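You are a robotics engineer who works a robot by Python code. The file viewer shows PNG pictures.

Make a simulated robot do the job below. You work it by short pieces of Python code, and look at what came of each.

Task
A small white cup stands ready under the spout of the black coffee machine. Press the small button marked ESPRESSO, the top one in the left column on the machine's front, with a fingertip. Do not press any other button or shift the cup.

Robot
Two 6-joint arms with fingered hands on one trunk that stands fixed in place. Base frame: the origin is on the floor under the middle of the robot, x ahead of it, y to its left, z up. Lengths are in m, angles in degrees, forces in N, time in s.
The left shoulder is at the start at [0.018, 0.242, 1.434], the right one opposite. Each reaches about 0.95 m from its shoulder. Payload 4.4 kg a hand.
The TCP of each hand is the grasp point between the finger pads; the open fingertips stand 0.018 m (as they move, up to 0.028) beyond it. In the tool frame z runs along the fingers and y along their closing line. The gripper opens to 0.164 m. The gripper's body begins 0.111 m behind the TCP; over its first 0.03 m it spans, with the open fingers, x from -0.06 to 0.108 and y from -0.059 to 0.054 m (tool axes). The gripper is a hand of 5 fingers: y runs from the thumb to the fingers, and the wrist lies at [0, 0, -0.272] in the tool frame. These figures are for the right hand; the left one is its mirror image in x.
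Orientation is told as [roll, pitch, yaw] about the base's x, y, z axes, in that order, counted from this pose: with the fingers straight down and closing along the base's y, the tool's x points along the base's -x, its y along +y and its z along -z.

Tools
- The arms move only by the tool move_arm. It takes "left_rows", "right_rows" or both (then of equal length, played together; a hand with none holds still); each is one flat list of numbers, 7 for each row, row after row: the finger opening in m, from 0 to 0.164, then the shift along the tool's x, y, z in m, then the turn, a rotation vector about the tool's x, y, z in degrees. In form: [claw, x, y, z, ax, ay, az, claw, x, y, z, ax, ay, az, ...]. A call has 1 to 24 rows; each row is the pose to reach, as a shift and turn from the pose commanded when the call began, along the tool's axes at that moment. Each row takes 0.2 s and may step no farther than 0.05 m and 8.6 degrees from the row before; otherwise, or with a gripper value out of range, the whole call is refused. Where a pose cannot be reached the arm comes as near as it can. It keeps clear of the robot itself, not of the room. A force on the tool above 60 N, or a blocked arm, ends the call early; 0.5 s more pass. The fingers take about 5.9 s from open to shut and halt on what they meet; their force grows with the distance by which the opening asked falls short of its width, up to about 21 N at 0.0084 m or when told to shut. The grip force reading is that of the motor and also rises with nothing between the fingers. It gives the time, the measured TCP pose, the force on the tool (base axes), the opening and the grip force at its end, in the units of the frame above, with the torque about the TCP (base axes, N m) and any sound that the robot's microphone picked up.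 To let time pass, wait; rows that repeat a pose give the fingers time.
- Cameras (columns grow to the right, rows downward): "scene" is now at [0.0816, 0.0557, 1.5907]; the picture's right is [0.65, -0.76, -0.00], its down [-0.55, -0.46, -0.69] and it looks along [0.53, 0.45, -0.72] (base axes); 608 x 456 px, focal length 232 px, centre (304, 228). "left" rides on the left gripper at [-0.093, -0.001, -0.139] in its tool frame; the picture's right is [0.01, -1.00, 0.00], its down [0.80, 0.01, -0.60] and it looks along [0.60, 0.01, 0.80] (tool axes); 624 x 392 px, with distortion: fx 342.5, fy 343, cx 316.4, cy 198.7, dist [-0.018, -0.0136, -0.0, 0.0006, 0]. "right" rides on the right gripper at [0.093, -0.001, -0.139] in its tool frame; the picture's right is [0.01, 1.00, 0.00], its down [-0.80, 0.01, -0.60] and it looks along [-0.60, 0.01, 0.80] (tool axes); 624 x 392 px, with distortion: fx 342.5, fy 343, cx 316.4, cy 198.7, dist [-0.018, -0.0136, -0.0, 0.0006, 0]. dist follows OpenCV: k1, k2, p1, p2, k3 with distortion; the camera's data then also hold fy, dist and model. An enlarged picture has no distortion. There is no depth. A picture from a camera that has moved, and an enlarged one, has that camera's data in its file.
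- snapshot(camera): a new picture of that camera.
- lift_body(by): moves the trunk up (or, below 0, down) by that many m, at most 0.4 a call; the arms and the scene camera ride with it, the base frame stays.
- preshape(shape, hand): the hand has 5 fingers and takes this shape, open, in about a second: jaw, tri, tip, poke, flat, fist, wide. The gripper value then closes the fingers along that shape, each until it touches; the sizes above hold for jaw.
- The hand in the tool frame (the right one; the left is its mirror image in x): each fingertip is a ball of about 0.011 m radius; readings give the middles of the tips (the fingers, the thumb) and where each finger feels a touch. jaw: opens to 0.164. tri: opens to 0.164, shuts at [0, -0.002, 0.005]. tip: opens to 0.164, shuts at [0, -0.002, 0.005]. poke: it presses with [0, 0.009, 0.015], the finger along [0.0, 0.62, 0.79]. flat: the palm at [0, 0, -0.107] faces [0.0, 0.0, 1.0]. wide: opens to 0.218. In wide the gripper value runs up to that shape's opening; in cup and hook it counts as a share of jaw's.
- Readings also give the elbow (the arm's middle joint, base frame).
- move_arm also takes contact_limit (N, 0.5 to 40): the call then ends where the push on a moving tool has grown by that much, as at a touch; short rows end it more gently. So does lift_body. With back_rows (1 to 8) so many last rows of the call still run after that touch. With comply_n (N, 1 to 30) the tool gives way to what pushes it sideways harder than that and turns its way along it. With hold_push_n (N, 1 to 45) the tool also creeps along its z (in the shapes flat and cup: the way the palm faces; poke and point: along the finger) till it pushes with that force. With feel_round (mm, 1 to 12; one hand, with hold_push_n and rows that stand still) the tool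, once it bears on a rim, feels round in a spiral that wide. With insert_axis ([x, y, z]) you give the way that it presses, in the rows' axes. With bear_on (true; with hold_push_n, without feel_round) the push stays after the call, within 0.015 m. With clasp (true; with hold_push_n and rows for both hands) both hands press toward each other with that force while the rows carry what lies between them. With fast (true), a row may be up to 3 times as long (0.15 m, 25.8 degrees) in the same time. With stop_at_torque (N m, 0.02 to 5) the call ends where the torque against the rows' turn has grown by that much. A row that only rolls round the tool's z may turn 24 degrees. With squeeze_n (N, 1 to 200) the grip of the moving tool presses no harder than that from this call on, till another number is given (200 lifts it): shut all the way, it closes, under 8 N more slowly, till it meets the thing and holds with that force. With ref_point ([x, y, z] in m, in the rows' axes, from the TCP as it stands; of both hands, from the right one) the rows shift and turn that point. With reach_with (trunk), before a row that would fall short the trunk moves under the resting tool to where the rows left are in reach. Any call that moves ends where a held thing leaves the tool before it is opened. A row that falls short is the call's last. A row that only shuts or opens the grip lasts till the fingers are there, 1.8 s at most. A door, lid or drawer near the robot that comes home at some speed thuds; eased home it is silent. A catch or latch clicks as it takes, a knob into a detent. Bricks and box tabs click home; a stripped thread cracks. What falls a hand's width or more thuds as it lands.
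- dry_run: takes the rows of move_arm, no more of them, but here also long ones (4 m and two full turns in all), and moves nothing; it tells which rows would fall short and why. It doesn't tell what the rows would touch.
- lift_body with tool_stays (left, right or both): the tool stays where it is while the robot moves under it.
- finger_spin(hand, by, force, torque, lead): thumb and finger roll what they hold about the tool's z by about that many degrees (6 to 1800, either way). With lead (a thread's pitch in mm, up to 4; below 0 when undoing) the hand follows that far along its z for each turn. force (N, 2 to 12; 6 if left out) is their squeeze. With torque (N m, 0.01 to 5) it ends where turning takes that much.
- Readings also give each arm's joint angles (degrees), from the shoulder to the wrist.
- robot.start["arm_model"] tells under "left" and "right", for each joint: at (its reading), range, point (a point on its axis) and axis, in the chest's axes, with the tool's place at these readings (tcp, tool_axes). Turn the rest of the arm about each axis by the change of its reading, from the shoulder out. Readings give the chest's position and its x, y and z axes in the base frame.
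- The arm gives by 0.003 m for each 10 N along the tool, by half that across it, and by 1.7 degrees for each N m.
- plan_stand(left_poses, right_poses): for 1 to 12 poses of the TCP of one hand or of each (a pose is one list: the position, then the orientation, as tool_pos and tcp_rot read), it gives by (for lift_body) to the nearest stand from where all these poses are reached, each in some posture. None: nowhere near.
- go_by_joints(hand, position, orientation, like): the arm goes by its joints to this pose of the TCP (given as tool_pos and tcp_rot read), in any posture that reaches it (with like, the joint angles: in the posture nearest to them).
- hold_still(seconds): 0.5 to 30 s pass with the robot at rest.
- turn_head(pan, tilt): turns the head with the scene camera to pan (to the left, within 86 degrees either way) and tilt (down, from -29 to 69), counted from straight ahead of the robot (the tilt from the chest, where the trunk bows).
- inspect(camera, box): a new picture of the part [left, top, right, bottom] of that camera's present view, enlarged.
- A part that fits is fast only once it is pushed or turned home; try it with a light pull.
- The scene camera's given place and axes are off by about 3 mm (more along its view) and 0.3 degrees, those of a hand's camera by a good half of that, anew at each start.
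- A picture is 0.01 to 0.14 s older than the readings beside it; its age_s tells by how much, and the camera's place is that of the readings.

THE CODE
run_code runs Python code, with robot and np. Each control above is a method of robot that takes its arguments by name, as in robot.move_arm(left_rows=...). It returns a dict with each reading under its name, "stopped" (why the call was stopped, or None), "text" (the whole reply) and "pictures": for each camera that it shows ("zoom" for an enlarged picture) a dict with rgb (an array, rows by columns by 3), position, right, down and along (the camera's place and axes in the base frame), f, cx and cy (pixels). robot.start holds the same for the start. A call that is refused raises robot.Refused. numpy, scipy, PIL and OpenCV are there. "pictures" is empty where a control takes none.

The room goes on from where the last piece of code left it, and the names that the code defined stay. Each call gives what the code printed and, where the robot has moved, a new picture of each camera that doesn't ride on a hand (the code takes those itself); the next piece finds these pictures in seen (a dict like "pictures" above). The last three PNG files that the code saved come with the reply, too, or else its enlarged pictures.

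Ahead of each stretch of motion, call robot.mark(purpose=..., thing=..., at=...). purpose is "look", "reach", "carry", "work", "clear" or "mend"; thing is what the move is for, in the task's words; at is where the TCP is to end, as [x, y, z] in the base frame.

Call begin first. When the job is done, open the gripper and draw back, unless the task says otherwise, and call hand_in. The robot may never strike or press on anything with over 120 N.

Request:
begin()

```text
The code runs in /workdir/runs/start0.
clock: 0.0
left_tool_pos: [0.3758, 0.5656, 1.5002]
left_tcp_rot: [0.0, 0.0, 0.0]
left_force: [1.1, -0.4, -0.7]
left_wrist_torque: [0.02, -0.03, -0.02]
left_grip_width: 0.1638
left_finger_force: 0.0
left_shape: jaw
left_fingertips: [[-0.0439, 0.0931, 0.0054], [-0.0132, 0.093, 0.0059], [0.014, 0.0933, 0.0061], [0.0434, 0.0928, 0.0061], [0.0002, -0.0968, 0.0031]]
left_joint angles: [-2.4, 138.5, 0.0, 73.6, -42.2, 99.5, -101.7]
left_elbow: [0.0566, 0.4763, 1.6948]
right_tool_pos: [0.6623, -0.2399, 1.1007]
right_tcp_rot: [-0.2, 0.1, -0.1]
right_force: [0.6, -0.3, -0.5]
right_wrist_torque: [-0.01, -0.03, 0.03]
right_grip_width: 0.1639
right_finger_force: 0.0
right_shape: jaw
right_fingertips: [[0.0433, 0.0929, 0.0071], [0.0134, 0.0933, 0.007], [-0.0142, 0.0932, 0.0073], [-0.0434, 0.0925, 0.0063], [0.0, -0.0964, 0.004]]
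right_joint angles: [55.4, 15.6, 0.0, 60.0, 17.8, -113.6, -81.2]
right_elbow: [0.3456, -0.2834, 1.2702]
trunk travel left (down, up): [-0.686, 0.056]
chest position: [0.0073, 0.0032, 1.4321]
chest axes: [[1.0, 0.0, -0.0068], [0.0, 1.0, -0.0023], [0.0068, 0.0023, 1.0]]
head pan, tilt: [40.2, 45.8]
at 0 s; pictures: scene
```

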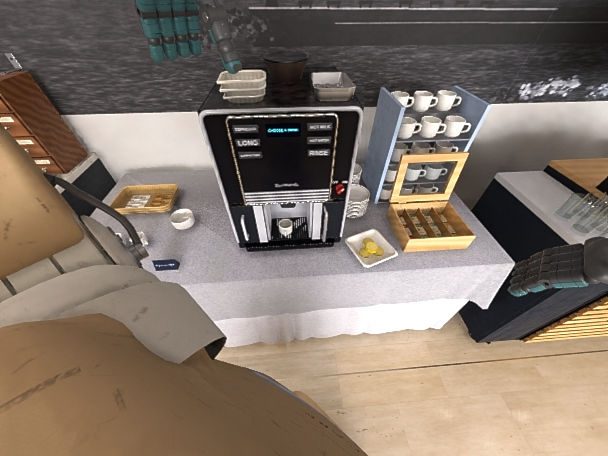

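```python
from PIL import Image
import json
print({k:v for k,v in robot.start.items() if k not in('pictures','text')})
p=robot.start['pictures']['scene']; print({k:v for k,v in p.items() if k!='rgb'})
z=robot.inspect(camera='scene',box=[215,100,355,205]); zz=z['pictures']['zoom']; print(z['text']); print({k:v for k,v in zz.items() if k!='rgb'}, zz['rgb'].shape)
Image.fromarray(zz['rgb']).save('z0.png')
L=robot.snapshot(camera='left')['pictures']['left']; Image.fromarray(L['rgb']).save('l0.png');print({k:v for k,v in L.items() if k!='rgb'})
R=robot.snapshot(camera='right')['pictures']['right']; Image.fromarray(R['rgb']).save('r0.png');print({k:v for k,v in R.items() if k!='rgb'})
```

```text
{'stopped': None, 'clock': 0.0, 'left_tool_pos': [0.3758, 0.5656, 1.5002], 'left_tcp_rot': [0.0, 0.0, 0.0], 'left_force': [1.1, -0.4, -0.7], 'left_wrist_torque': [0.02, -0.03, -0.02], 'left_grip_width': 0.1638, 'left_finger_force': 0.0, 'left_shape': 'jaw', 'left_fingertips': [[-0.0439, 0.0931, 0.0054], [-0.0132, 0.093, 0.0059], [0.014, 0.0933, 0.0061], [0.0434, 0.0928, 0.0061], [0.0002, -0.0968, 0.0031]], 'left_joint angles': [-2.4, 138.5, 0.0, 73.6, -42.2, 99.5, -101.7], 'left_elbow': [0.0566, 0.4763, 1.6948], 'right_tool_pos': [0.6623, -0.2399, 1.1007], 'right_tcp_rot': [-0.2, 0.1, -0.1], 'right_force': [0.6, -0.3, -0.5], 'right_wrist_torque': [-0.01, -0.03, 0.03], 'right_grip_width': 0.1639, 'right_finger_force': 0.0, 'right_shape': 'jaw', 'right_fingertips': [[0.0433, 0.0929, 0.0071], [0.0134, 0.0933, 0.007], [-0.0142, 0.0932, 0.0073], [-0.0434, 0.0925, 0.0063], [0.0, -0.0964, 0.004]], 'right_joint angles': [55.4, 15.6, 0.0, 60.0, 17.8, -113.6, -81.2], 'right_elbow': [0.3456, -0.2834, 1.2702], 'trunk travel left (down, up)': [-0.686, 0.056], 'chest position': [0.0073, 0.0032, 1.4321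], 'chest axes': [[1.0, 0.0, -0.0068], [0.0, 1.0, -0.0023], [0.0068, 0.0023, 1.0]], 'head pan, tilt': [40.2, 45.8], 'arm_model': {'left': {'at': [-2.45, 138.55, 0.0, 73.63, -42.25, 99.51, -101.72], 'range': [[-66.0, 170.0], [-23.0, 147.0], [0.0, 0.0], [2.0, 144.0], [-164.0, 164.0], [-115.0, 115.0], [-172.0, 172.0]], 'point': [[0.0113, 0.1671, 0.0015], [0.0104, 0.2391, 0.0017], [0.0122, 0.3092, 0.0813], [0.0474, 0.473, 0.2661], [0.1399, 0.5132, 0.3072], [0.3538, 0.5572, 0.3468], [0.3545, 0.5575, 0.2918]], 'axis': [[0.0018, -0.9547, -0.2977], [0.9993, 0.0127, -0.0347], [0.0, 0.0, 0.0], [-0.0325, 0.7508, -0.6597], [-0.9638, -0.1983, -0.1782], [-0.202, 0.9794, 0.0024], [-0.0125, -0.0051, 0.9999]], 'slides': [False, False, False, False, False, False, False], 'tcp': [0.3573, 0.5586, 0.0748], 'tool_axes': [[-0.9999, 0.0012, -0.0125], [0.0011, 1.0, 0.0051], [0.0125, 0.0051, -0.9999]]}, 'right': {'at': [55.39, 15.56, 0.0, 59.96, 17.81, -113.56, -81.22], 'range': [[-66.0, 170.0], [-23.0, 147.0], [0.0, 0.0], [2.0, 144.0], [-164.0, 164.0], [-115.0, 115.0], [-172.0, 172.0]], 'point': [[0.0113, -0.1737, 0.0007], [0.0287, -0.243, 0.0095], [0.1163, -0.2578, -0.0485], [0.3382, -0.2848, -0.1593], [0.4456, -0.2778, -0.1432], [0.6456, -0.2469, -0.052], [0.6463, -0.2467, -0.107]], 'axis': [[-0.0018, -0.956, 0.2933], [-0.5632, -0.2414, -0.7902], [0.0, 0.0, 0.0], [0.0216, -0.9604, 0.278], [0.9011, 0.1392, 0.4107], [0.153, -0.9882, -0.0009], [0.0117, 0.0027, -0.9999]], 'slides': [False, False, False, False, False, False, False], 'tcp': [0.6488, -0.2461, -0.324], 'tool_axes': [[-0.9999, -0.0004, -0.0117], [-0.0004, 1.0, 0.0027], [0.0117, 0.0027, -0.9999]]}}}
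{'position': array([0.0816, 0.0557, 1.5907]), 'right': array([ 0.6459, -0.7634, -0.0022]), 'down': array([-0.5513, -0.4645, -0.693 ]), 'along': array([ 0.5281,  0.4489, -0.7209]), 'f': 231.9, 'cx': 304.0, 'cy': 228.0, 'age_s': 0.017}
4.34 times; it has an f, cx and cy of its own
{'position': array([0.0816, 0.0557, 1.5907]), 'right': array([ 0.6459, -0.7634, -0.0022]), 'down': array([-0.5513, -0.4645, -0.693 ]), 'along': array([ 0.5281,  0.4489, -0.7209]), 'f': 1007.2, 'cx': 386.5, 'cy': 555.9, 'age_s': 0.017} (456, 608, 3)
{'position': array([0.4682, 0.5633, 1.6393]), 'right': array([-1.320e-02, -9.999e-01, -7.000e-04]), 'down': array([-0.8005,  0.0101,  0.5992]), 'along': array([-0.5992,  0.0085, -0.8005]), 'f': 342.5, 'cx': 316.4, 'cy': 198.7, 'fy': 343.0, 'dist': array([-0.018 , -0.0136, -0.    ,  0.0006,  0.    ]), 'model': 'radial', 'age_s': 0.048}
{'position': array([ 0.5699, -0.2422,  1.2396]), 'right': array([-0.0116,  0.9999, -0.0028]), 'down': array([0.8009, 0.0109, 0.5988]), 'along': array([ 0.5987,  0.0047, -0.8009]), 'f': 342.5, 'cx': 316.4, 'cy': 198.7, 'fy': 343.0, 'dist': array([-0.018 , -0.0136, -0.    ,  0.0006,  0.    ]), 'model': 'radial', 'age_s': 0.03}
at 0 s; pictures: z0.png, l0.png, r0.png
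```

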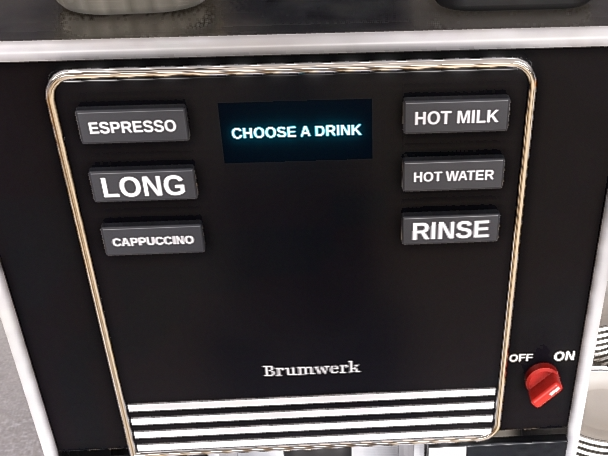

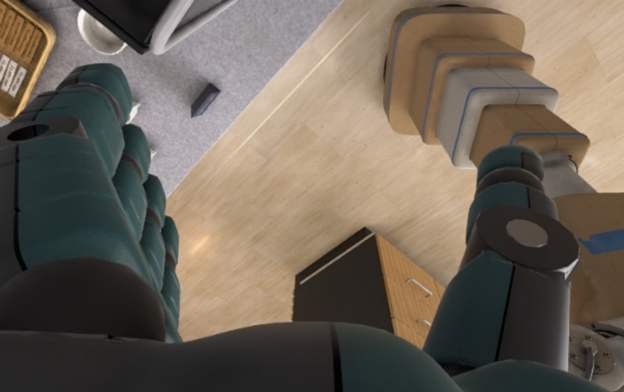

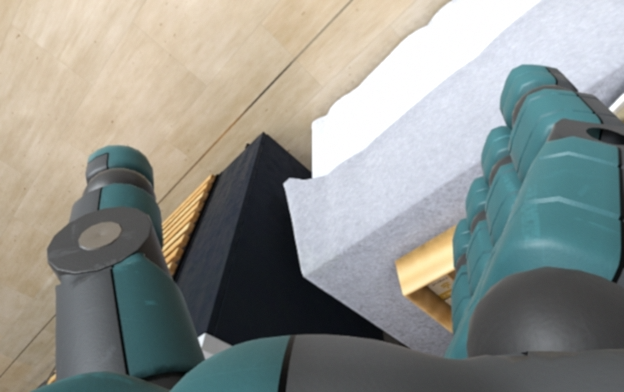

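```python
def zoom(cam,box,name):
    z=robot.inspect(camera=cam,box=box)['pictures']['zoom']; Image.fromarray(z['rgb']).save(name); return z
Z0=zz
Z1=zoom('scene',[130,180,270,285],'z1.png')
Z2=zoom('left',[60,0,260,126],'z2.png')
Z3=zoom('scene',[170,60,390,270],'z3.png')
for z in (Z1,Z2,Z3): print({k:v for k,v in z.items() if k!='rgb'}, z['rgb'].shape)
```

```text
{'position': array([0.0816, 0.0557, 1.5907]), 'right': array([ 0.6459, -0.7634, -0.0022]), 'down': array([-0.5513, -0.4645, -0.693 ]), 'along': array([ 0.5281,  0.4489, -0.7209]), 'f': 1007.2, 'cx': 755.7, 'cy': 208.5, 'age_s': 0.017} (456, 608, 3)
{'position': array([0.4682, 0.5633, 1.6393]), 'right': array([-1.320e-02, -9.999e-01, -7.000e-04]), 'down': array([-0.8005,  0.0101,  0.5992]), 'along': array([-0.5992,  0.0085, -0.8005]), 'f': 1008.2, 'cx': 784.6, 'cy': 602.4, 'age_s': 0.048} (388, 624, 3)
{'position': array([0.0816, 0.0557, 1.5907]), 'right': array([ 0.6459, -0.7634, -0.0022]), 'down': array([-0.5513, -0.4645, -0.693 ]), 'along': array([ 0.5281,  0.4489, -0.7209]), 'f': 503.6, 'cx': 356.1, 'cy': 364.8, 'age_s': 0.017} (456, 608, 3)
at 0 s; pictures: z1.png, z2.png, z3.png
```

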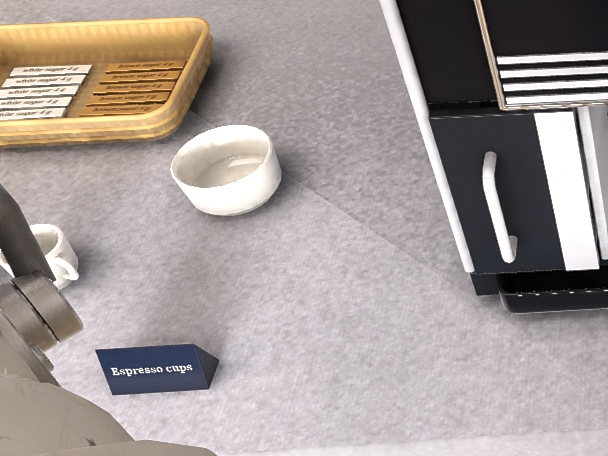

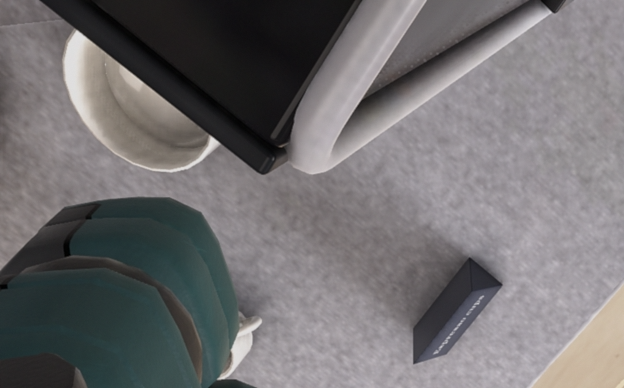

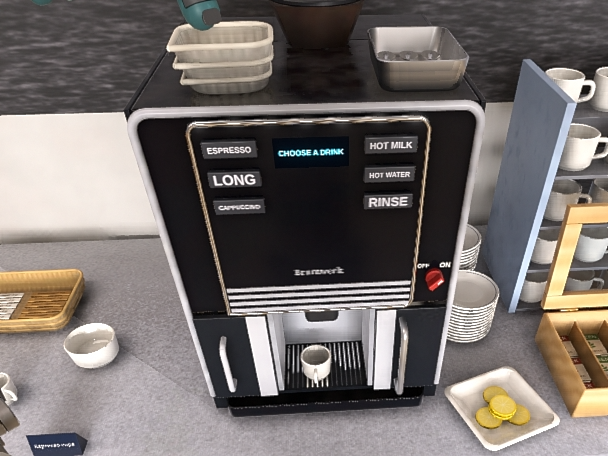

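```python
import cv2
def ray(c,u,v):
    if 'dist' in c:
        K=np.array([[c['f'],0,c['cx']],[0,c['fy'],c['cy']],[0,0,1]])
        x,y=cv2.undistortPoints(np.array([[[u,v]]],float),K,np.array(c['dist']))[0,0]
    else:
        x=(u-c['cx'])/c['f']; y=(v-c['cy'])/c.get('fy',c['f'])
    d=np.array(c['along'])+x*np.array(c['right'])+y*np.array(c['down'])
    return np.array(c['position']),d/np.linalg.norm(d)
def tri(*rs):
    A=np.zeros((3,3));b=np.zeros(3)
    for o,d in rs:
        M=np.eye(3)-np.outer(d,d);A+=M;b+=M@o
    p=np.linalg.solve(A,b)
    return p,[float(np.linalg.norm(np.cross(p-o,d))) for o,d in rs]
def proj(c,p):
    q=np.array(p)-c['position']; z=q@c['along']
    return np.array([c['cx']+c['f']*(q@c['right'])/z,c['cy']+c.get('fy',c['f'])*(q@c['down'])/z])
def onplane(r,p0,n):
    o,d=r; return o+d*((np.array(p0)-o)@n)/(d@n)
np.set_printoptions(precision=4,suppress=True)
for a,b in [((195,344),(473,290)),((209,389),(502,285)),((219,360),(470,257)),((96,349),(414,363)),((469,270),(545,8))]:
    print(tri(ray(Z1,*a),ray(Z2,*b)))
print(tri(ray(Z3,135,116),ray(Z2,312,155)))
Z4=zoom('scene',[185,90,265,150],'z4.png')
Z5=zoom('scene',[225,180,355,275],'z5.png')
Z6=zoom('left',[120,0,260,88],'z6.png')
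```

```text
(array([0.1742, 0.829 , 0.8128]), [0.003350910400162045, 0.003350910400161986])
(array([0.161 , 0.8184, 0.7626]), [0.0030266246424131556, 0.0030266246424131365])
(array([0.1855, 0.8419, 0.763 ]), [0.003514573407079381, 0.0035145734070793867])
(array([0.111 , 0.8928, 0.8144]), [0.003697793889891655, 0.0036977938898915593])
(array([0.391 , 0.7264, 0.8043]), [0.01622992982825527, 0.01622992982825521])
(array([0.4048, 0.6895, 1.3546]), [5.958984329395085e-05, 5.958984329383634e-05])
at 0 s; pictures: z4.png, z5.png, z6.png
```

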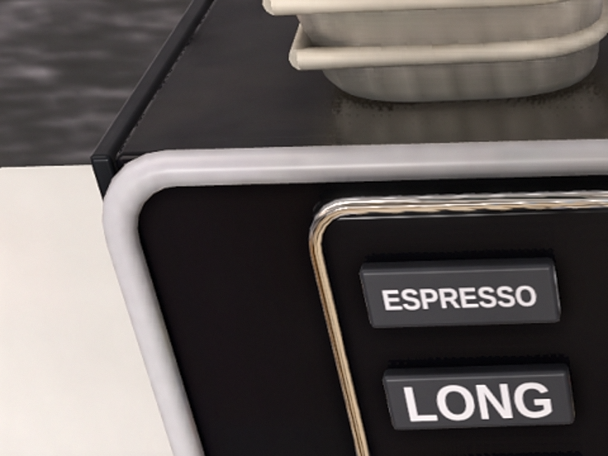

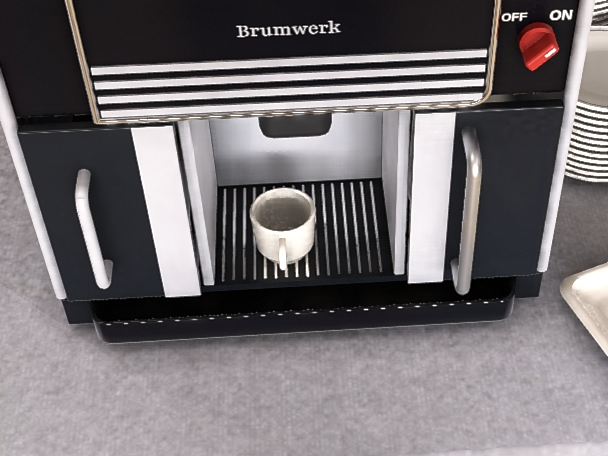

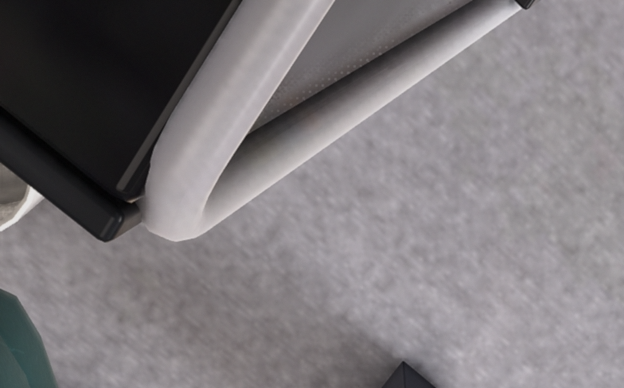

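```python
ez=np.array([0,0,1.])
print('side corner',tri(ray(Z4,93,158),ray(Z6,106,239)))
print('top corner',tri(ray(Z4,119,155),ray(Z6,119,189)))
bl=onplane(ray(Z5,69,323),[0,0,.762],ez); br=onplane(ray(Z5,538,296),[0,0,.762],ez)
print(bl,br,np.linalg.norm(br-bl),np.degrees(np.arctan2(*(br-bl)[[1,0]])))
a=onplane(ray(Z0,0,50),[0,0,1.36],ez); b=onplane(ray(Z0,607,35),[0,0,1.36],ez)
print(a,b,np.degrees(np.arctan2(*(b-a)[[1,0]])))
a=onplane(ray(Z0,128,408),[0,0,1.05],ez); b=onplane(ray(Z0,496,391),[0,0,1.05],ez)
print(a,b,np.degrees(np.arctan2(*(b-a)[[1,0]])))
# left-cam top edge
a=onplane(ray(Z6,119,189),[0,0,1.36],ez); b=onplane(ray(Z6,229,0),[0,0,1.36],ez)
print(a,b,np.degrees(np.arctan2(*(b-a)[[1,0]])))
ang=np.radians(-46.5); t=np.array([np.cos(ang),np.sin(ang),0]); n=np.array([-t[1],t[0],0]) # n into machine
print(n)
for p0 in ([0.4048,0.6895,1.3546],bl,br):
    print(np.array(p0)@n, [onplane(ray(Z0,*q),p0,n) for q in [(132,127),(77,128),(189,125),(143,185)]])
```

```text
side corner (array([0.4008, 0.7023, 1.3592]), [0.0009728618871657773, 0.0009728618871656078])
top corner (array([0.4087, 0.6976, 1.359 ]), [0.001435560441234707, 0.0014355604412345673])
[0.4027 0.7156 0.762 ] [0.7277 0.3838 0.762 ] 0.4644123341662953 -45.58975840924562
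[0.4271 0.6605 1.36  ] [0.6883 0.3875 1.36  ] -46.269833463080516
[0.4691 0.679  1.05  ] [0.6943 0.4489 1.05  ] -45.60729906546356
[0.4102 0.6961 1.36  ] [0.439  0.6685 1.36  ] -43.7146465047326
[0.7254 0.6884 0.    ]
0.7682520253266174 [array([0.4787, 0.6117, 1.3091]), array([0.4541, 0.6376, 1.3094]), array([0.5044, 0.5846, 1.3094]), array([0.4788, 0.6115, 1.2693])]
0.7846686030411384 [array([0.4884, 0.6253, 1.3022]), array([0.4632, 0.6518, 1.3025]), array([0.5147, 0.5975, 1.3026]), array([0.4885, 0.6251, 1.2615])]
0.7920462780421827 [array([0.4928, 0.6314, 1.2991]), array([0.4673, 0.6582, 1.2994]), array([0.5193, 0.6034, 1.2995]), array([0.4929, 0.6312, 1.2579])]
at 0 s; pictures: none, as the robot has not moved
```

```python
from scipy.spatial.transform import Rotation as Rot
R0=np.diag([-1.,1,-1])
def Rm(rpy): return Rot.from_euler('xyz',rpy,degrees=True).as_matrix()@R0
def rpy(Rr): return Rot.from_matrix(Rr@R0.T).as_euler('xyz',degrees=True)
ang=np.radians(-45.8); t=np.array([np.cos(ang),np.sin(ang),0]); n=np.array([-t[1],t[0],0])
B=np.array([0.481,0.615,1.307])
def Rtool(dip):
    a=np.radians(dip); z=n*np.cos(a)-ez*np.sin(a); y=n*np.sin(a)+ez*np.cos(a)
    return np.column_stack([np.cross(y,z),y,z])
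def row(p0,Ra,p,Rb,claw):
    return [claw]+list(Ra.T@(p-p0))+list(Rot.from_matrix(Ra.T@Rb).as_rotvec(degrees=True))
P0=np.array(robot.start['left_tool_pos']); Ra=Rm(robot.start['left_tcp_rot'])
tipl=np.array([0,0.009,0.015])
for dip in (0,10,20,30,38):
    Rb=Rtool(dip); rows=[]
    for d in (0.09,0.05,0,-0.01):
        rows+=row(P0,Ra,B-n*d-Rb@tipl,Rb,0.164)
    r=robot.dry_run(left_rows=[float(x) for x in rows]); print(dip,rpy(Rb),r['text'])
print((P0-B)@n,(P0-B)@t)
```

```text
0 [ 90.    0.  -45.8] left hand would fall short: row 1, 2, 3, 4 (row 1: the arm can't take that pose from this posture; short by 0.151 m and 73.0 degrees; another posture of the arm reaches the last pose; with reach_with the robot looks for a place from which the rows are in reach)
left fingertips at the last pose, as now bent (base frame): [[0.509, 0.583, 1.392], [0.489, 0.604, 1.392], [0.47, 0.624, 1.392], [0.449, 0.645, 1.392], [0.477, 0.612, 1.202]]
10 [ 80.    0.  -45.8] left hand would fall short: row 1, 2, 3, 4 (row 1: the arm can't take that pose from this posture; short by 0.146 m and 64.0 degrees; another posture of the arm reaches the last pose; with reach_with the robot looks for a place from which the rows are in reach)
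left fingertips at the last pose, as now bent (base frame): [[0.52, 0.593, 1.392], [0.5, 0.614, 1.392], [0.48, 0.634, 1.392], [0.46, 0.655, 1.392], [0.464, 0.599, 1.206]]
20 [ 70.    0.  -45.8] left hand would fall short: row 1, 2, 3, 4 (row 1: the arm can't take that pose from this posture; short by 0.14 m and 57.0 degrees; the last pose is in reach with the trunk moved by 0.05 m; with reach_with the robot looks for a place from which the rows are in reach)
left fingertips at the last pose, as now bent (base frame): [[0.53, 0.603, 1.39], [0.51, 0.624, 1.39], [0.491, 0.644, 1.39], [0.47, 0.665, 1.39], [0.452, 0.587, 1.213]]
30 [ 60.    0.  -45.8] left hand would fall short: row 1, 2, 3, 4 (row 1: the arm can't take that pose from this posture; short by 0.131 m and 49.0 degrees; the last pose is in reach with the trunk moved by 0.05 m; with reach_with the robot looks for a place from which the rows are in reach)
left fingertips at the last pose, as now bent (base frame): [[0.54, 0.613, 1.385], [0.52, 0.634, 1.385], [0.501, 0.654, 1.386], [0.48, 0.675, 1.386], [0.44, 0.576, 1.222]]
38 [ 52.    0.  -45.8] left hand would fall short: row 1, 2, 3, 4 (row 1: the arm can't take that pose from this posture; short by 0.126 m and 44.0 degrees; the last pose is in reach with the trunk moved by -0.3 m; with reach_with the robot looks for a place from which the rows are in reach)
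left fingertips at the last pose, as now bent (base frame): [[0.548, 0.62, 1.38], [0.528, 0.641, 1.38], [0.508, 0.661, 1.38], [0.488, 0.682, 1.38], [0.432, 0.568, 1.232]]
-0.10985895200584625 -0.03792638480236631
at 0 s; pictures: scene
```

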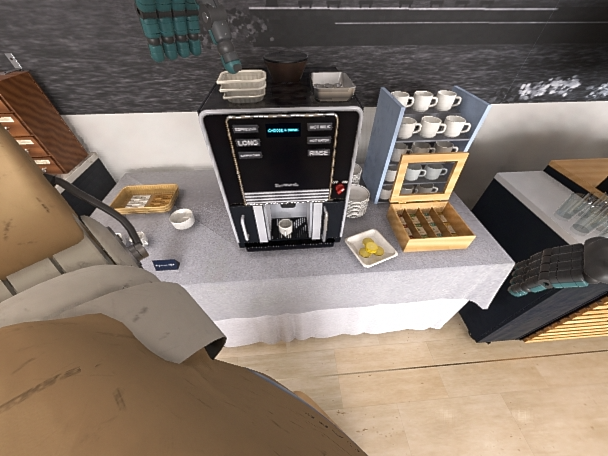

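```python
from scipy.optimize import least_squares
AM=robot.start['arm_model']; CP=np.array(robot.start['chest position']); CA=np.array(robot.start['chest axes']).T
def fk(q,h='left',full=False):
    m=AM[h]; Rr=np.eye(3); tt=np.zeros(3); pts=[]
    for i in range(7):
        ax=np.array(m['axis'][i]); pt=np.array(m['point'][i])
        pts.append(CP+CA@(Rr@pt+tt))
        if np.linalg.norm(ax)<.5: continue
        Ri=Rot.from_rotvec(ax/np.linalg.norm(ax)*np.radians(q[i]-m['at'][i])).as_matrix()
        tt=tt+Rr@(pt-Ri@pt); Rr=Rr@Ri
    p=CP+CA@(Rr@np.array(m['tcp'])+tt); Ro=CA@Rr@np.array(m['tool_axes']).T
    return (p,Ro,pts) if full else (p,Ro)
idx=[0,1,3,4,5,6]
def ik(p,Rt,q0,h='left'):
    rg=np.array(AM[h]['range'])[idx]
    def f(x):
        q=np.zeros(7);q[idx]=x; a,b=fk(q,h)
        return np.r_[(a-p),0.3*Rot.from_matrix(b@Rt.T).as_rotvec()]
    s=least_squares(f,np.clip(np.array(q0)[idx],rg[:,0]+.01,rg[:,1]-.01),bounds=(rg[:,0],rg[:,1]),max_nfev=60)
    q=np.zeros(7);q[idx]=s.x; return q,np.linalg.norm(s.fun)
q0=np.array(AM['left']['at']); print(fk(q0,full=True))
np.set_printoptions(precision=3,suppress=True,linewidth=160)
def Rgen(dip,yaw,roll):
    return Rot.from_euler('z',yaw,degrees=True).as_matrix()@Rtool(dip)@Rot.from_euler('z',roll,degrees=True).as_matrix()
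for dip in (0,15,30,40,50):
  for yaw in (-35,-20,0,20,35):
    Rb=Rgen(dip,yaw,0); out=[]
    q=q0
    for d in (0.07,0):
        q,e=ik(B-n*d-Rb@tipl,Rb,q); out.append((q.round(0),round(e,3)))
    print(dip,yaw,*out[0],*out[1],fk(q,full=True)[2][3])
```

```text
(array([0.3651, 0.562 , 1.5032]), array([[-1.    ,  0.0011,  0.0057],
       [ 0.0012,  1.    ,  0.0028],
       [-0.0057,  0.0028, -1.    ]]), [array([0.0186, 0.1703, 1.4331]), array([0.0177, 0.2423, 1.4332]), array([0.0201, 0.3126, 1.5126]), array([0.0565, 0.4768, 1.6968]), array([0.1493, 0.5171, 1.7372]), array([0.3635, 0.5612, 1.7752]), array([0.3638, 0.5614, 1.7202])])
0 -35 [ -12.  106.    0.  142. -164.   73.  -77.] 0.178 [ -66.  121.    0.  102.  -67.  -73. -172.] 0.058 [0.091 0.564 1.553]
0 -20 [ -36.  147.    0.  144. -164.   87.  -25.] 0.121 [ -38.  147.    0.  132. -164.   78.  -26.] 0.127 [0.17  0.453 1.67 ]
0 0 [ -43.  147.    0.  143. -164.   96.  -18.] 0.046 [ -44.  147.    0.  131. -164.   85.  -20.] 0.048 [0.184 0.458 1.654]
0 20 [ -43.  147.    0.  141. -157.   97.  -17.] 0.073 [ -45.  147.    0.  129. -158.   88.  -20.] 0.069 [0.185 0.459 1.652]
0 35 [ -36.  147.    0.  138. -142.   93.  -20.] 0.117 [ -40.  147.    0.  127. -145.   86.  -24.] 0.115 [0.173 0.455 1.666]
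15 -35 [ -16.  105.    0.  139. -164.   68.  -81.] 0.141 [ -17.  101.    0.  115. -164.   37.  -91.] 0.124 [0.03  0.592 1.493]
15 -20 [ -19.  113.    0.  144. -164.   79.  -66.] 0.089 [ -17.  107.    0.  128. -164.   63.  -76.] 0.082 [0.041 0.583 1.528]
15 0 [ -33.  134.    0.  144. -164.   87.  -35.] 0.011 [ -33.  132.    0.  132. -164.   74.  -39.] 0.012 [0.115 0.515 1.634]
15 20 [ -31.  147.    0.  140. -142.   82.  -24.] 0.043 [ -35.  147.    0.  128. -144.   74.  -28.] 0.04 [0.162 0.451 1.677]
15 35 [ -27.  147.    0.  136. -129.   80.  -27.] 0.087 [ -32.  147.    0.  125. -131.   73.  -31.] 0.087 [0.153 0.449 1.685]
30 -35 [ -21.  110.    0.  137. -164.   62.  -79.] 0.131 [ -23.  111.    0.  113. -157.   31.  -88.] 0.113 [0.047 0.577 1.546]
30 -20 [ -18.  110.    0.  141. -158.   74.  -73.] 0.087 [ -17.  110.    0.  125. -153.   57.  -82.] 0.077 [0.048 0.576 1.548]
30 0 [ -10.  110.    0.  141. -145.   85.  -69.] 0.025 [ -11.  110.    0.  128. -145.   73.  -76.] 0.017 [0.049 0.575 1.551]
30 20 [ -21.  147.    0.  135. -125.   68.  -38.] 0.015 [ -27.  147.    0.  123. -125.   60.  -43.] 0.016 [0.141 0.446 1.694]
30 35 [ -20.  147.    0.  131. -113.   70.  -39.] 0.057 [ -26.  147.    0.  119. -114.   63.  -44.] 0.061 [0.137 0.445 1.697]
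40 -35 [  -3.  110.    0.  124. -118.   59. -116.] 0.128 [  -8.  111.    0.   99.  -91.   42. -152.] 0.097 [0.049 0.575 1.554]
40 -20 [  -4.  110.    0.  133. -129.   71.  -93.] 0.09 [  -6.  111.    0.  115. -121.   56. -109.] 0.072 [0.049 0.574 1.554]
40 0 [  -1.  110.    0.  135. -127.   82.  -80.] 0.033 [  -4.  110.    0.  122. -127.   71.  -89.] 0.02 [0.049 0.574 1.555]
40 20 [ -17.  147.    0.  130. -110.   61.  -51.] 0.0 [ -24.  147.    0.  117. -109.   54.  -58.] 0.004 [0.132 0.444 1.7  ]
40 35 [ -17.  147.    0.  125. -101.   64.  -49.] 0.038 [ -24.  147.    0.  114. -101.   57.  -55.] 0.045 [0.131 0.444 1.701]
50 -35 [   3.  111.    0.  109.  -91.   64. -144.] 0.104 [  -3.  111.    0.   94.  -79.   54. -164.] 0.068 [0.049 0.574 1.556]
50 -20 [   4.  110.    0.  121. -106.   72. -114.] 0.079 [  -1.  111.    0.  106.  -99.   61. -130.] 0.053 [0.049 0.573 1.557]
50 0 [   4.  110.    0.  127. -111.   81.  -92.] 0.033 [   0.  111.    0.  114. -110.   71. -103.] 0.013 [0.049 0.573 1.557]
50 20 [-11. 138.   0. 124. -98.  63. -68.] 0.0 [-22. 145.   0. 109. -92.  51. -77.] 0.0 [0.121 0.453 1.698]
50 35 [-17. 147.   0. 118. -87.  60. -61.] 0.021 [-24. 147.   0. 106. -85.  54. -69.] 0.032 [0.13  0.444 1.701]
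at 0 s; pictures: none, as the robot has not moved
```

```python
import time
def rotv(ax,a):
    K=np.array([[0,-ax[2],ax[1]],[ax[2],0,-ax[0]],[-ax[1],ax[0],0]]); return np.eye(3)+np.sin(a)*K+(1-np.cos(a))*K@K
def fk(q,h='left',full=False,dz=0):
    m=AM[h]; Rr=np.eye(3); tt=np.zeros(3); pts=[]
    for i in range(7):
        ax=np.array(m['axis'][i]); pt=np.array(m['point'][i])
        if full: pts.append(CP+CA@(Rr@pt+tt))
        if i==2: continue
        Ri=rotv(ax/np.linalg.norm(ax),np.radians(q[i]-m['at'][i]))
        tt=tt+Rr@(pt-Ri@pt); Rr=Rr@Ri
    p=CP+CA@(Rr@np.array(m['tcp'])+tt); Ro=CA@Rr@np.array(m['tool_axes']).T
    return (p,Ro,pts) if full else (p,Ro)
fl=np.array([0,.62,.79]); fl/=np.linalg.norm(fl)
def marg(q,h='left'):
    rg=np.array(AM[h]['range'])[idx]; return min((q[idx]-rg[:,0]).min(),(rg[:,1]-q[idx]).min())
T=time.time()
for dz in (0,-0.1,-0.2):
  print('trunk',dz)
  for dip in (0,10,20,30,40,50):
    for yaw in (-20,-10,0,5,10,15,20,30):
        Rb=Rgen(dip,yaw,0); out=[]; q=np.array([-20,130,0,130,-120,70,-50.])
        for d in (0.06,-0.005):
            q,e=ik(B-n*d-Rb@tipl-ez*dz,Rb,q); out.append((q.round(0),round(e,3)))
            if e>.002: break
        if e<.002: print(dip,yaw,out[0][0],out[1][0],'m',min(marg(o[0]) for o in out),'finger off',np.degrees(np.arccos((Rb@fl)@n)).round())
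print(time.time()-T)
```

```text
trunk 0
20 5 [ -26.  129.    0.  142. -155.   83.  -43.] [ -30.  134.    0.  130. -155.   71.  -42.] m 2.0 finger off 19.0
30 10 [ -17.  130.    0.  138. -136.   75.  -51.] [ -24.  137.    0.  125. -135.   62.  -51.] m 6.0 finger off 13.0
30 15 [ -23.  147.    0.  135. -129.   67.  -38.] [ -29.  147.    0.  123. -129.   59.  -43.] m 0.0 finger off 17.0
40 15 [ -13.  135.    0.  131. -117.   67.  -59.] [ -22.  141.    0.  118. -114.   54.  -62.] m 6.0 finger off 15.0
50 15 [  -5.  127.    0.  124. -104.   70.  -76.] [-19. 139.   0. 110. -96.  52. -81.] m 8.0 finger off 19.0
50 20 [-12. 139.   0. 122. -98.  62. -69.] [-23. 145.   0. 108. -91.  50. -77.] m 2.0 finger off 23.0
trunk -0.1
10 10 [ -15.  135.    0.  143. -147.   91.  -45.] [ -20.  136.    0.  131. -150.   81.  -46.] m 1.0 finger off 30.0
20 15 [  -9.  141.    0.  137. -128.   80.  -49.] [ -16.  142.    0.  126. -130.   71.  -52.] m 5.0 finger off 23.0
30 15 [   2.  131.    0.  133. -117.   81.  -66.] [  -9.  137.    0.  121. -117.   68.  -67.] m 10.0 finger off 17.0
30 20 [  -6.  146.    0.  130. -110.   71.  -57.] [ -14.  147.    0.  118. -111.   64.  -62.] m 0.0 finger off 22.0
40 15 [   8.  126.    0.  126. -106.   82.  -79.] [  -5.  137.    0.  114. -102.   65.  -82.] m 10.0 finger off 15.0
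40 20 [ -0. 141.   0. 123. -99.  72. -72.] [-11. 145.   0. 111. -96.  61. -77.] m 2.0 finger off 20.0
50 15 [  9. 128.   0. 118. -93.  79. -89.] [ -6. 139.   0. 104. -85.  63. -96.] m 8.0 finger off 19.0
50 20 [  2. 138.   0. 115. -86.  72. -85.] [-11. 145.   0. 102. -80.  61. -93.] m 2.0 finger off 23.0
trunk -0.2
0 10 [   6.  110.    0.  143. -159.  106.  -77.] [  -5.  123.    0.  131. -157.   90.  -65.] m 1.0 finger off 39.0
0 15 [  -8.  145.    0.  139. -140.   93.  -45.] [ -15.  144.    0.  128. -145.   85.  -47.] m 2.0 finger off 41.0
10 15 [   3.  138.    0.  137. -130.   89.  -59.] [  -5.  139.    0.  126. -134.   80.  -60.] m 7.0 finger off 32.0
20 15 [  11.  135.    0.  132. -118.   86.  -71.] [   1.  138.    0.  121. -120.   75.  -72.] m 9.0 finger off 23.0
30 15 [  14.  135.    0.  125. -105.   82.  -81.] [   3.  140.    0.  113. -105.   70.  -84.] m 7.0 finger off 17.0
40 10 [ 23. 125.   0. 118. -98.  88. -97.] [   8.  135.    0.  106.  -93.   71. -101.] m 12.0 finger off 10.0
40 15 [ 14. 138.   0. 116. -91.  79. -91.] [  2. 142.   0. 104. -89.  67. -97.] m 5.0 finger off 15.0
50 5 [  24.  125.    0.  109.  -87.   87. -111.] [   6.  136.    0.   96.  -78.   70. -119.] m 11.0 finger off 13.0
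50 10 [  16.  134.    0.  108.  -81.   80. -106.] [   2.  141.    0.   95.  -75.   68. -115.] m 6.0 finger off 15.0
50 15 [  11.  141.    0.  106.  -77.   77. -102.] [  -3.  146.    0.   93.  -71.   67. -111.] m 1.0 finger off 19.0
3.4293289184570312
at 0 s; pictures: none, as the robot has not moved
```

```python
Rb=Rgen(30,10,0)
robot.mark(purpose='reach',thing='ESPRESSO button',at=[float(x) for x in B-n*0.05-Rb@tipl])
r=robot.preshape(shape='poke',hand='left'); print(r['text'])
L=robot.snapshot(camera='left')['pictures']['left']; Image.fromarray(L['rgb']).save('l1.png')
Z7=zoom('scene',[110,0,270,120],'z7.png')
```

```text
clock: 1.6
left_tool_pos: [0.3763, 0.5655, 1.5003]
left_tcp_rot: [0.0, 0.1, 0.0]
left_force: [-0.8, 0.0, 1.3]
left_wrist_torque: [0.01, -0.02, -0.01]
left_grip_width: 0.0
left_finger_force: 0.0
left_shape: poke
left_fingertips: [[-0.0426, 0.0114, -0.0267], [-0.0138, 0.0107, -0.0257], [0.0128, 0.0102, -0.0257], [0.0433, 0.0111, -0.0259], [0.0, 0.0033, 0.0018]]
left_joint angles: [-2.7, 138.7, 0.0, 73.5, -42.0, 99.5, -101.9]
left_elbow: [0.0586, 0.475, 1.6981]
right_tool_pos: [0.6622, -0.2402, 1.1011]
right_tcp_rot: [-0.3, 0.1, -0.1]
right_force: [-0.5, 0.4, 0.3]
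right_wrist_torque: [-0.01, -0.01, 0.02]
right_grip_width: 0.1639
right_finger_force: 0.2
right_shape: jaw
right_fingertips: [[0.0433, 0.0929, 0.0071], [0.0134, 0.0933, 0.007], [-0.0142, 0.0932, 0.0073], [-0.0434, 0.0925, 0.0063], [0.0, -0.0964, 0.004]]
right_joint angles: [55.5, 15.6, 0.0, 59.9, 17.7, -113.6, -81.3]
right_elbow: [0.3464, -0.2808, 1.2722]
trunk travel left (down, up): [-0.686, 0.056]
chest position: [0.0073, 0.0031, 1.4321]
chest axes: [[1.0, 0.0, -0.0068], [0.0, 1.0, -0.0022], [0.0068, 0.0022, 1.0]]
head pan, tilt: [40.2, 45.8]
at 2 s; pictures: scene, l1.png, z7.png
```

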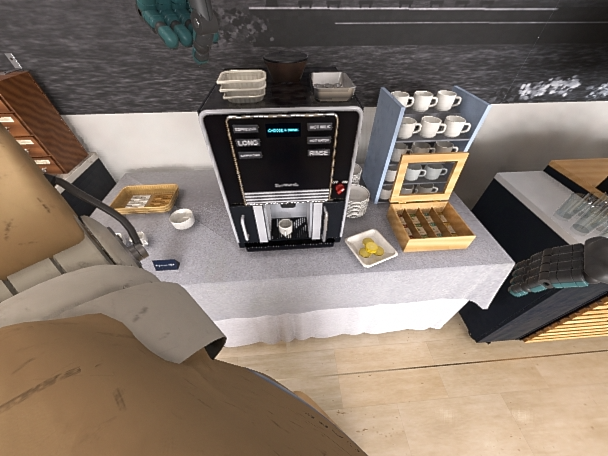

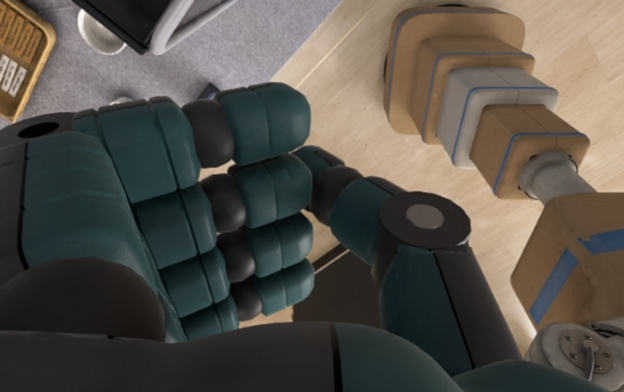

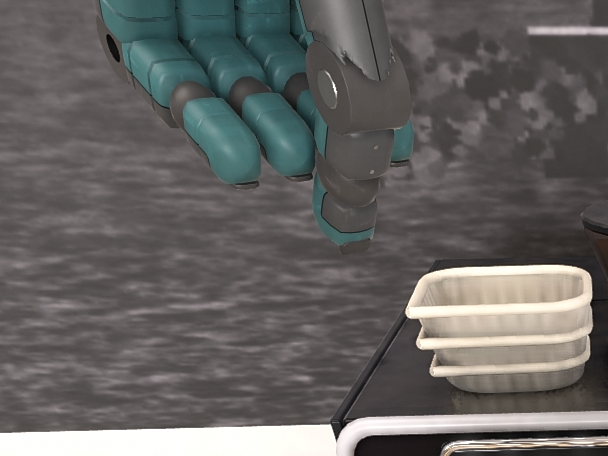

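```python
last=r
P0=np.array(r['left_tool_pos']); Ra=Rm(r['left_tcp_rot']); q0=np.array(r['left_joint angles'])
print(fk(q0)[0],P0)
off=P0-fk(q0)[0]
tc=np.array([0,0.003,0.002]); rad=0.011
balls=[(np.array([x,y,z]),rr) for x in (-.043,-.014,.014,.043) for y,z,rr in ((.011,-.026,.012),(.036,-.036,.013),(.073,-.056,.015))]
def tcp_for(Rb,d,Bp=None): return (B if Bp is None else Bp)-n*(d+rad)-Rb@tc
for dip in (16,18,20,22,24,26):
  for yaw in (2,4,6,8,10):
    Rb=Rgen(dip,yaw,0); out=[]; q=np.array([-20,130,0,130,-140,70,-50.])
    for d in (0.05,-0.008):
        q,e=ik(tcp_for(Rb,d),Rb,q); out.append(q.round(0))
        if e>.001: break
    if e<.001:
        cl=min((Rb@tc)@n+rad-((Rb@c)@n+rr) for c,rr in balls)
        print(dip,yaw,*out,'m',min(marg(o) for o in out),'clear',round(cl,4), Rb.T@n)
Rb=Rgen(22,6,0); q1,e=ik(tcp_for(Rb,0.05),Rb,np.array([-20,130,0,130,-140,70,-50.]))
print('joint path')
for s in np.linspace(0,1,11):
    p,Rr=fk(q0+(q1-q0)*s); print(round(s,1),np.array([(p-B)@n,(p-B)@t,p[2]-B[2]]),rpy(Rr).round(0),max(((p+Rr@c-B)@n+rr) for c,rr in balls).round(3))
print('line'); q=q0
rv=Rot.from_matrix(Ra.T@Rb).as_rotvec()
for s in np.linspace(0,1,11):
    p=P0+(tcp_for(Rb,.05)-P0)*s; Rr=Ra@Rot.from_rotvec(rv*s).as_matrix(); q,e=ik(p,Rr,q); print(round(s,1),q.round(0),round(e,4),max(((p+Rr@c-B)@n+rr) for c,rr in balls).round(3))
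```

```text
[0.365 0.562 1.503] [0.376 0.566 1.5  ]
16 4 [ -32.  133.    0.  140. -161.   83.  -37.] [ -35.  136.    0.  129. -161.   73.  -36.] m 3.0 clear 0.0207 [-0.07   0.275  0.959]
16 6 [ -34.  141.    0.  139. -157.   82.  -29.] [ -37.  142.    0.  128. -158.   73.  -31.] m 5.0 clear 0.0191 [-0.105  0.274  0.956]
16 8 [ -36.  147.    0.  138. -153.   81.  -24.] [ -38.  146.    0.  128. -154.   72.  -27.] m 0.0 clear 0.0175 [-0.139  0.273  0.952]
18 4 [ -27.  127.    0.  140. -160.   82.  -44.] [ -32.  133.    0.  129. -159.   71.  -41.] m 4.0 clear 0.0201 [-0.07   0.308  0.949]
18 6 [ -31.  137.    0.  139. -155.   81.  -35.] [ -34.  139.    0.  128. -156.   71.  -35.] m 5.0 clear 0.0185 [-0.105  0.307  0.946]
18 8 [ -33.  144.    0.  138. -152.   79.  -29.] [ -36.  144.    0.  128. -152.   70.  -31.] m 3.0 clear 0.0169 [-0.139  0.306  0.942]
20 4 [ -22.  118.    0.  140. -158.   84.  -55.] [ -29.  129.    0.  129. -157.   70.  -46.] m 4.0 clear 0.0194 [-0.07   0.341  0.937]
20 6 [ -27.  132.    0.  139. -154.   80.  -41.] [ -32.  136.    0.  128. -154.   69.  -40.] m 5.0 clear 0.0178 [-0.105  0.34   0.935]
20 8 [ -30.  140.    0.  138. -150.   78.  -34.] [ -34.  142.    0.  127. -151.   69.  -35.] m 5.0 clear 0.0162 [-0.139  0.339  0.931]
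20 10 [ -32.  146.    0.  137. -147.   76.  -28.] [ -35.  146.    0.  127. -147.   68.  -32.] m 1.0 clear 0.0146 [-0.174  0.337  0.925]
22 6 [ -23.  127.    0.  139. -152.   80.  -48.] [ -29.  133.    0.  128. -152.   68.  -44.] m 5.0 clear 0.0163 [-0.105  0.373  0.922]
22 8 [ -27.  136.    0.  138. -148.   77.  -39.] [ -31.  139.    0.  127. -149.   67.  -39.] m 6.0 clear 0.0147 [-0.139  0.371  0.918]
22 10 [ -29.  143.    0.  137. -145.   75.  -33.] [ -33.  144.    0.  126. -146.   66.  -35.] m 3.0 clear 0.0131 [-0.174  0.369  0.913]
24 6 [ -18.  119.    0.  139. -150.   82.  -57.] [ -26.  131.    0.  128. -149.   67.  -49.] m 5.0 clear 0.0147 [-0.105  0.405  0.909]
24 8 [ -23.  132.    0.  138. -146.   77.  -45.] [ -29.  137.    0.  127. -146.   66.  -44.] m 6.0 clear 0.0131 [-0.139  0.403  0.905]
24 10 [ -26.  140.    0.  137. -143.   74.  -38.] [ -31.  142.    0.  126. -144.   65.  -39.] m 5.0 clear 0.0115 [-0.174  0.401  0.9  ]
26 8 [ -20.  127.    0.  137. -144.   77.  -51.] [ -26.  135.    0.  126. -144.   65.  -48.] m 7.0 clear 0.0113 [-0.139  0.434  0.89 ]
26 10 [ -23.  136.    0.  136. -141.   74.  -43.] [ -29.  140.    0.  125. -141.   64.  -43.] m 7.0 clear 0.0097 [-0.174  0.432  0.885]
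joint path
0.0 [-0.12  -0.042  0.196] [ 0. -0. -0.] -0.024
0.1 [-0.107 -0.076  0.156] [10.  6.  3.] -0.014
0.2 [-0.093 -0.106  0.126] [21. 10.  5.] -0.005
0.3 [-0.079 -0.129  0.103] [31. 12.  6.] 0.004
0.4 [-0.063 -0.143  0.086] [41. 12.  5.] 0.011
0.5 [-0.048 -0.146  0.072] [49. 12.  2.] 0.015
0.6 [-0.036 -0.137  0.059] [56. 11. -4.] 0.014
0.7 [-0.028 -0.116  0.045] [ 61.   9. -11.] 0.007
0.8 [-0.029 -0.085  0.03 ] [ 65.   7. -20.] -0.008
0.9 [-0.04  -0.045  0.014] [ 67.   4. -29.] -0.033
1.0 [-0.064  0.    -0.002] [ 68.   0. -40.] -0.066
line
0.0 [  -7.  141.    0.   70.  -39.   98. -104.] 0.0 -0.013
0.1 [  -1.  138.    0.   81.  -48.   93. -100.] 0.0 -0.014
0.2 [  5. 134.   0.  91. -59.  89. -95.] 0.0 -0.016
0.3 [ 10. 129.   0. 100. -70.  88. -90.] 0.0 -0.02
0.4 [ 17. 119.   0. 109. -85.  93. -85.] 0.0 -0.025
0.5 [ 20. 111.   0. 116. -97.  98. -82.] 0.0053 -0.031
0.6 [  16.  110.    0.  123. -106.   95.  -79.] 0.0102 -0.038
0.7 [  10.  110.    0.  129. -115.   93.  -75.] 0.012 -0.045
0.8 [   3.  110.    0.  134. -127.   90.  -71.] 0.0104 -0.053
0.9 [  -6.  110.    0.  138. -141.   88.  -67.] 0.005 -0.061
1.0 [ -23.  127.    0.  139. -152.   80.  -48.] 0.0 -0.066
at 2 s; pictures: none, as the robot has not moved
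```

```python
Rb=Rgen(19,8,18); print(Rb.T@n, min((Rb@tc)@n+rad-((Rb@c)@n+rr) for c,rr in balls))
P1=tcp_for(Rb,.055); rv=Rot.from_matrix(Ra.T@Rb).as_rotvec(); print(np.degrees(np.linalg.norm(rv)),P1)
N=16; rows=[]; q=q0; prev=0
for k in range(1,N+1):
    u=k/N; s=0.35*u+0.65*(3*u*u-2*u**3)
    p=P0+(P1-P0)*s+4*s*(1-s)*(-0.025*n-0.03*t); Rr=Ra@Rot.from_rotvec(rv*s).as_matrix()
    q,e=ik(p-off*(1-s),Rr,q); print(k,round(np.degrees(np.linalg.norm(rv))*(s-prev),1),q.round(0),round(e,4),max(((p+Rr@c-B)@n+rr) for c,rr in balls).round(3),(p[2]-B[2]).round(3)); prev=s
    rows+=row(P0,Ra,p,Rr,0.0)
rows=[float(x) for x in rows]
ext=[]
for d in (0.02,-0.015): ext+=row(P0,Ra,tcp_for(Rb,d),Rb,0.0)
print(robot.dry_run(left_rows=rows+[float(x) for x in ext])['text'])
```

```text
[-0.033  0.35   0.936] 0.020634758924920574
87.99008322850727 [0.431 0.567 1.305]
1 2.6 [  -0.  138.    0.   77.  -45.   99. -101.] 0.0 -0.016 0.188
2 3.7 [  4. 135.   0.  82. -51.  98. -99.] 0.0 -0.02 0.179
3 4.7 [ 10. 131.   0.  88. -58.  98. -96.] 0.0 -0.025 0.169
4 5.6 [ 16. 125.   0.  96. -67. 101. -92.] 0.0 -0.031 0.156
5 6.3 [ 29. 111.   0. 103. -82. 113. -88.] 0.0016 -0.038 0.142
6 6.8 [ 28. 111.   0. 109. -86. 111. -88.] 0.0107 -0.045 0.127
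7 7.1 [ 25. 111.   0. 115. -91. 109. -88.] 0.018 -0.052 0.112
8 7.3 [ 22. 110.   0. 121. -97. 107. -86.] 0.0227 -0.059 0.096
9 7.3 [  18.  110.    0.  127. -104.  104.  -85.] 0.0244 -0.065 0.08
10 7.1 [  13.  110.    0.  132. -112.  102.  -83.] 0.0229 -0.07 0.064
11 6.8 [   7.  110.    0.  136. -122.   99.  -82.] 0.0187 -0.074 0.049
12 6.3 [   1.  110.    0.  139. -131.   97.  -81.] 0.0125 -0.077 0.035
13 5.6 [  -5.  110.    0.  141. -140.   95.  -80.] 0.0052 -0.079 0.022
14 4.7 [ -16.  123.    0.  141. -145.   86.  -68.] 0.0 -0.079 0.012
15 3.7 [ -26.  135.    0.  140. -148.   81.  -56.] 0.0 -0.077 0.004
16 2.6 [ -31.  141.    0.  139. -151.   79.  -49.] 0.0 -0.076 -0.002
left hand would fall short: row 6, 7, 8, 9, 10, 11, 12, 13, 14, 15, 16, 17 (row 6: joint 5 at its end (1 is at the shoulder); short by 0.016 m and 7.0 degrees; another posture of the arm reaches the last pose; with reach_with the robot looks for a place from which the rows are in reach)
left fingertips at the last pose, as now bent (base frame): [[0.498, 0.567, 1.312], [0.478, 0.586, 1.32], [0.459, 0.605, 1.329], [0.439, 0.624, 1.337], [0.481, 0.616, 1.308]]
at 2 s; pictures: scene
```

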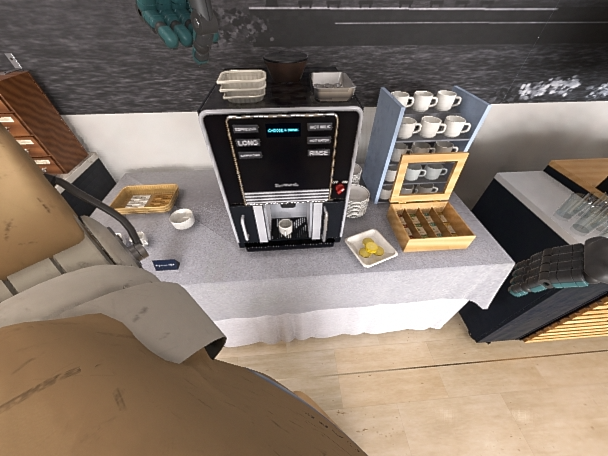

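```python
def mk(bn,bt,by,verbose=True):
    rows=[]; q=q0
    for k in range(1,N+1):
        u=k/N; s=0.35*u+0.65*(3*u*u-2*u**3); w=4*s*(1-s)
        p=P0+(P1-P0)*s+w*(bn*n+bt*t); Rr=rotv(ez,np.radians(by*w))@Ra@Rot.from_rotvec(rv*s).as_matrix()
        q,e=ik(p-off*(1-s),Rr,q)
        if verbose: print(k,q.round(0),round(e,4),max(((p+Rr@c-B)@n+rr) for c,rr in balls).round(3),(p[2]-B[2]).round(3))
        rows+=row(P0,Ra,p,Rr,0.0)
    return [float(x) for x in rows]
rows=mk(-0.02,0.015,4)
print(robot.dry_run(left_rows=rows+[float(x) for x in ext])['text'])
```

```text
1 [  -2.  139.    0.   77.  -44.   98. -101.] 0.0 -0.015 0.188
2 [  1. 138.   0.  81. -47.  96. -99.] 0.0 -0.019 0.179
3 [  3. 137.   0.  87. -52.  93. -96.] 0.0 -0.023 0.169
4 [  5. 137.   0.  93. -57.  90. -93.] 0.0 -0.028 0.156
5 [  6. 137.   0. 100. -62.  87. -91.] 0.0 -0.034 0.142
6 [  6. 137.   0. 106. -68.  84. -88.] 0.0 -0.04 0.127
7 [  6. 137.   0. 112. -74.  81. -84.] 0.0 -0.046 0.112
8 [  4. 138.   0. 118. -82.  78. -80.] 0.0 -0.052 0.096
9 [  1. 139.   0. 124. -90.  75. -76.] 0.0 -0.058 0.08
10 [  -2.  140.    0.  129. -100.   73.  -71.] 0.0 -0.063 0.064
11 [  -7.  140.    0.  133. -110.   72.  -66.] 0.0 -0.067 0.049
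12 [ -12.  141.    0.  136. -120.   73.  -61.] 0.0 -0.071 0.035
13 [ -18.  141.    0.  138. -130.   74.  -56.] 0.0 -0.075 0.022
14 [ -23.  141.    0.  139. -139.   76.  -53.] 0.0 -0.077 0.012
15 [ -28.  141.    0.  139. -146.   78.  -51.] 0.0 -0.076 0.004
16 [ -31.  141.    0.  139. -151.   79.  -49.] 0.0 -0.076 -0.002
every row is in reach
left fingertips at the last pose, as now bent (base frame): [[0.498, 0.567, 1.312], [0.478, 0.586, 1.32], [0.459, 0.605, 1.329], [0.439, 0.624, 1.337], [0.481, 0.616, 1.308]]
at 2 s; pictures: scene
```

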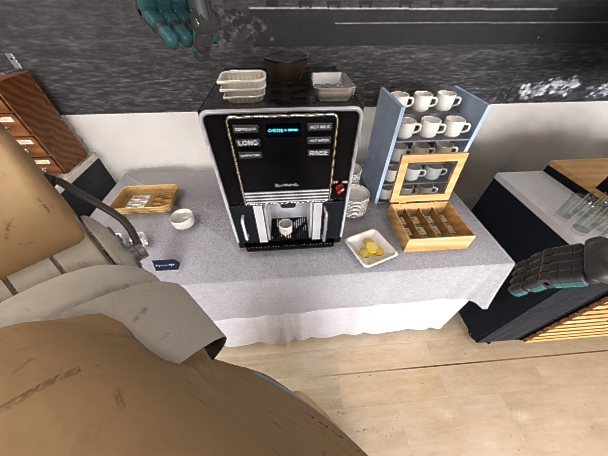

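```python
ZP=zoom('scene',[215,105,315,180],'zp.png'); ZC=zoom('scene',[255,200,319,248],'zc.png')
robot.mark(purpose='reach',thing='ESPRESSO button',at=[float(x) for x in P1])
r=robot.move_arm(left_rows=rows); print(r['text'])
L2=robot.snapshot(camera='left')['pictures']['left']; Image.fromarray(L2['rgb']).save('l2.png'); print({k:v for k,v in L2.items() if k!='rgb'})
print(P1,rpy(Rb),proj(L2,B))
```

```text
clock: 6.2
left_tool_pos: [0.4286, 0.5655, 1.3058]
left_tcp_rot: [70.2, 17.2, -43.6]
left_force: [-0.2, -1.2, -0.1]
left_wrist_torque: [-0.01, -0.01, -0.03]
left_grip_width: 0.0
left_finger_force: 0.0
left_shape: poke
left_fingertips: [[-0.0425, 0.0093, -0.0323], [-0.0141, 0.0095, -0.0317], [0.0142, 0.0087, -0.0318], [0.0435, 0.009, -0.0324], [-0.0001, 0.0004, 0.0032]]
left_joint angles: [-28.5, 137.0, 0.0, 141.8, -151.6, 83.2, -52.5]
left_elbow: [0.1182, 0.4925, 1.6615]
right_tool_pos: [0.6615, -0.2402, 1.1006]
right_tcp_rot: [-0.3, 0.1, -0.1]
right_force: [0.7, 0.0, 0.1]
right_wrist_torque: [0.02, 0.0, -0.04]
right_grip_width: 0.1639
right_finger_force: 0.0
right_shape: jaw
right_fingertips: [[0.0433, 0.0929, 0.0071], [0.0134, 0.0933, 0.007], [-0.0142, 0.0932, 0.0073], [-0.0434, 0.0925, 0.0063], [0.0, -0.0964, 0.004]]
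right_joint angles: [55.4, 15.5, 0.0, 60.1, 17.7, -113.7, -81.2]
right_elbow: [0.3456, -0.2811, 1.2701]
left joints allow a turn about the tool's z of: [120.0, -220.0]
trunk travel left (down, up): [-0.686, 0.056]
chest position: [0.0069, 0.0027, 1.4321]
chest axes: [[1.0, -0.0001, -0.0065], [0.0001, 1.0, -0.002], [0.0065, 0.002, 1.0]]
head pan, tilt: [40.2, 45.8]
{'position': array([0.41 , 0.401, 1.323]), 'right': array([-0.444, -0.047, -0.895]), 'down': array([-0.895,  0.078,  0.44 ]), 'along': array([ 0.049,  0.996, -0.077]), 'f': 342.5, 'cx': 316.4, 'cy': 198.7, 'fy': 343.0, 'dist': array([-0.018, -0.014, -0.   ,  0.001,  0.   ]), 'model': 'radial', 'age_s': 0.024}
[0.431 0.567 1.305] [ 70.097  16.989 -43.838] [273.652 114.659]
at 6 s; pictures: scene, zp.png, zc.png, l2.png
```

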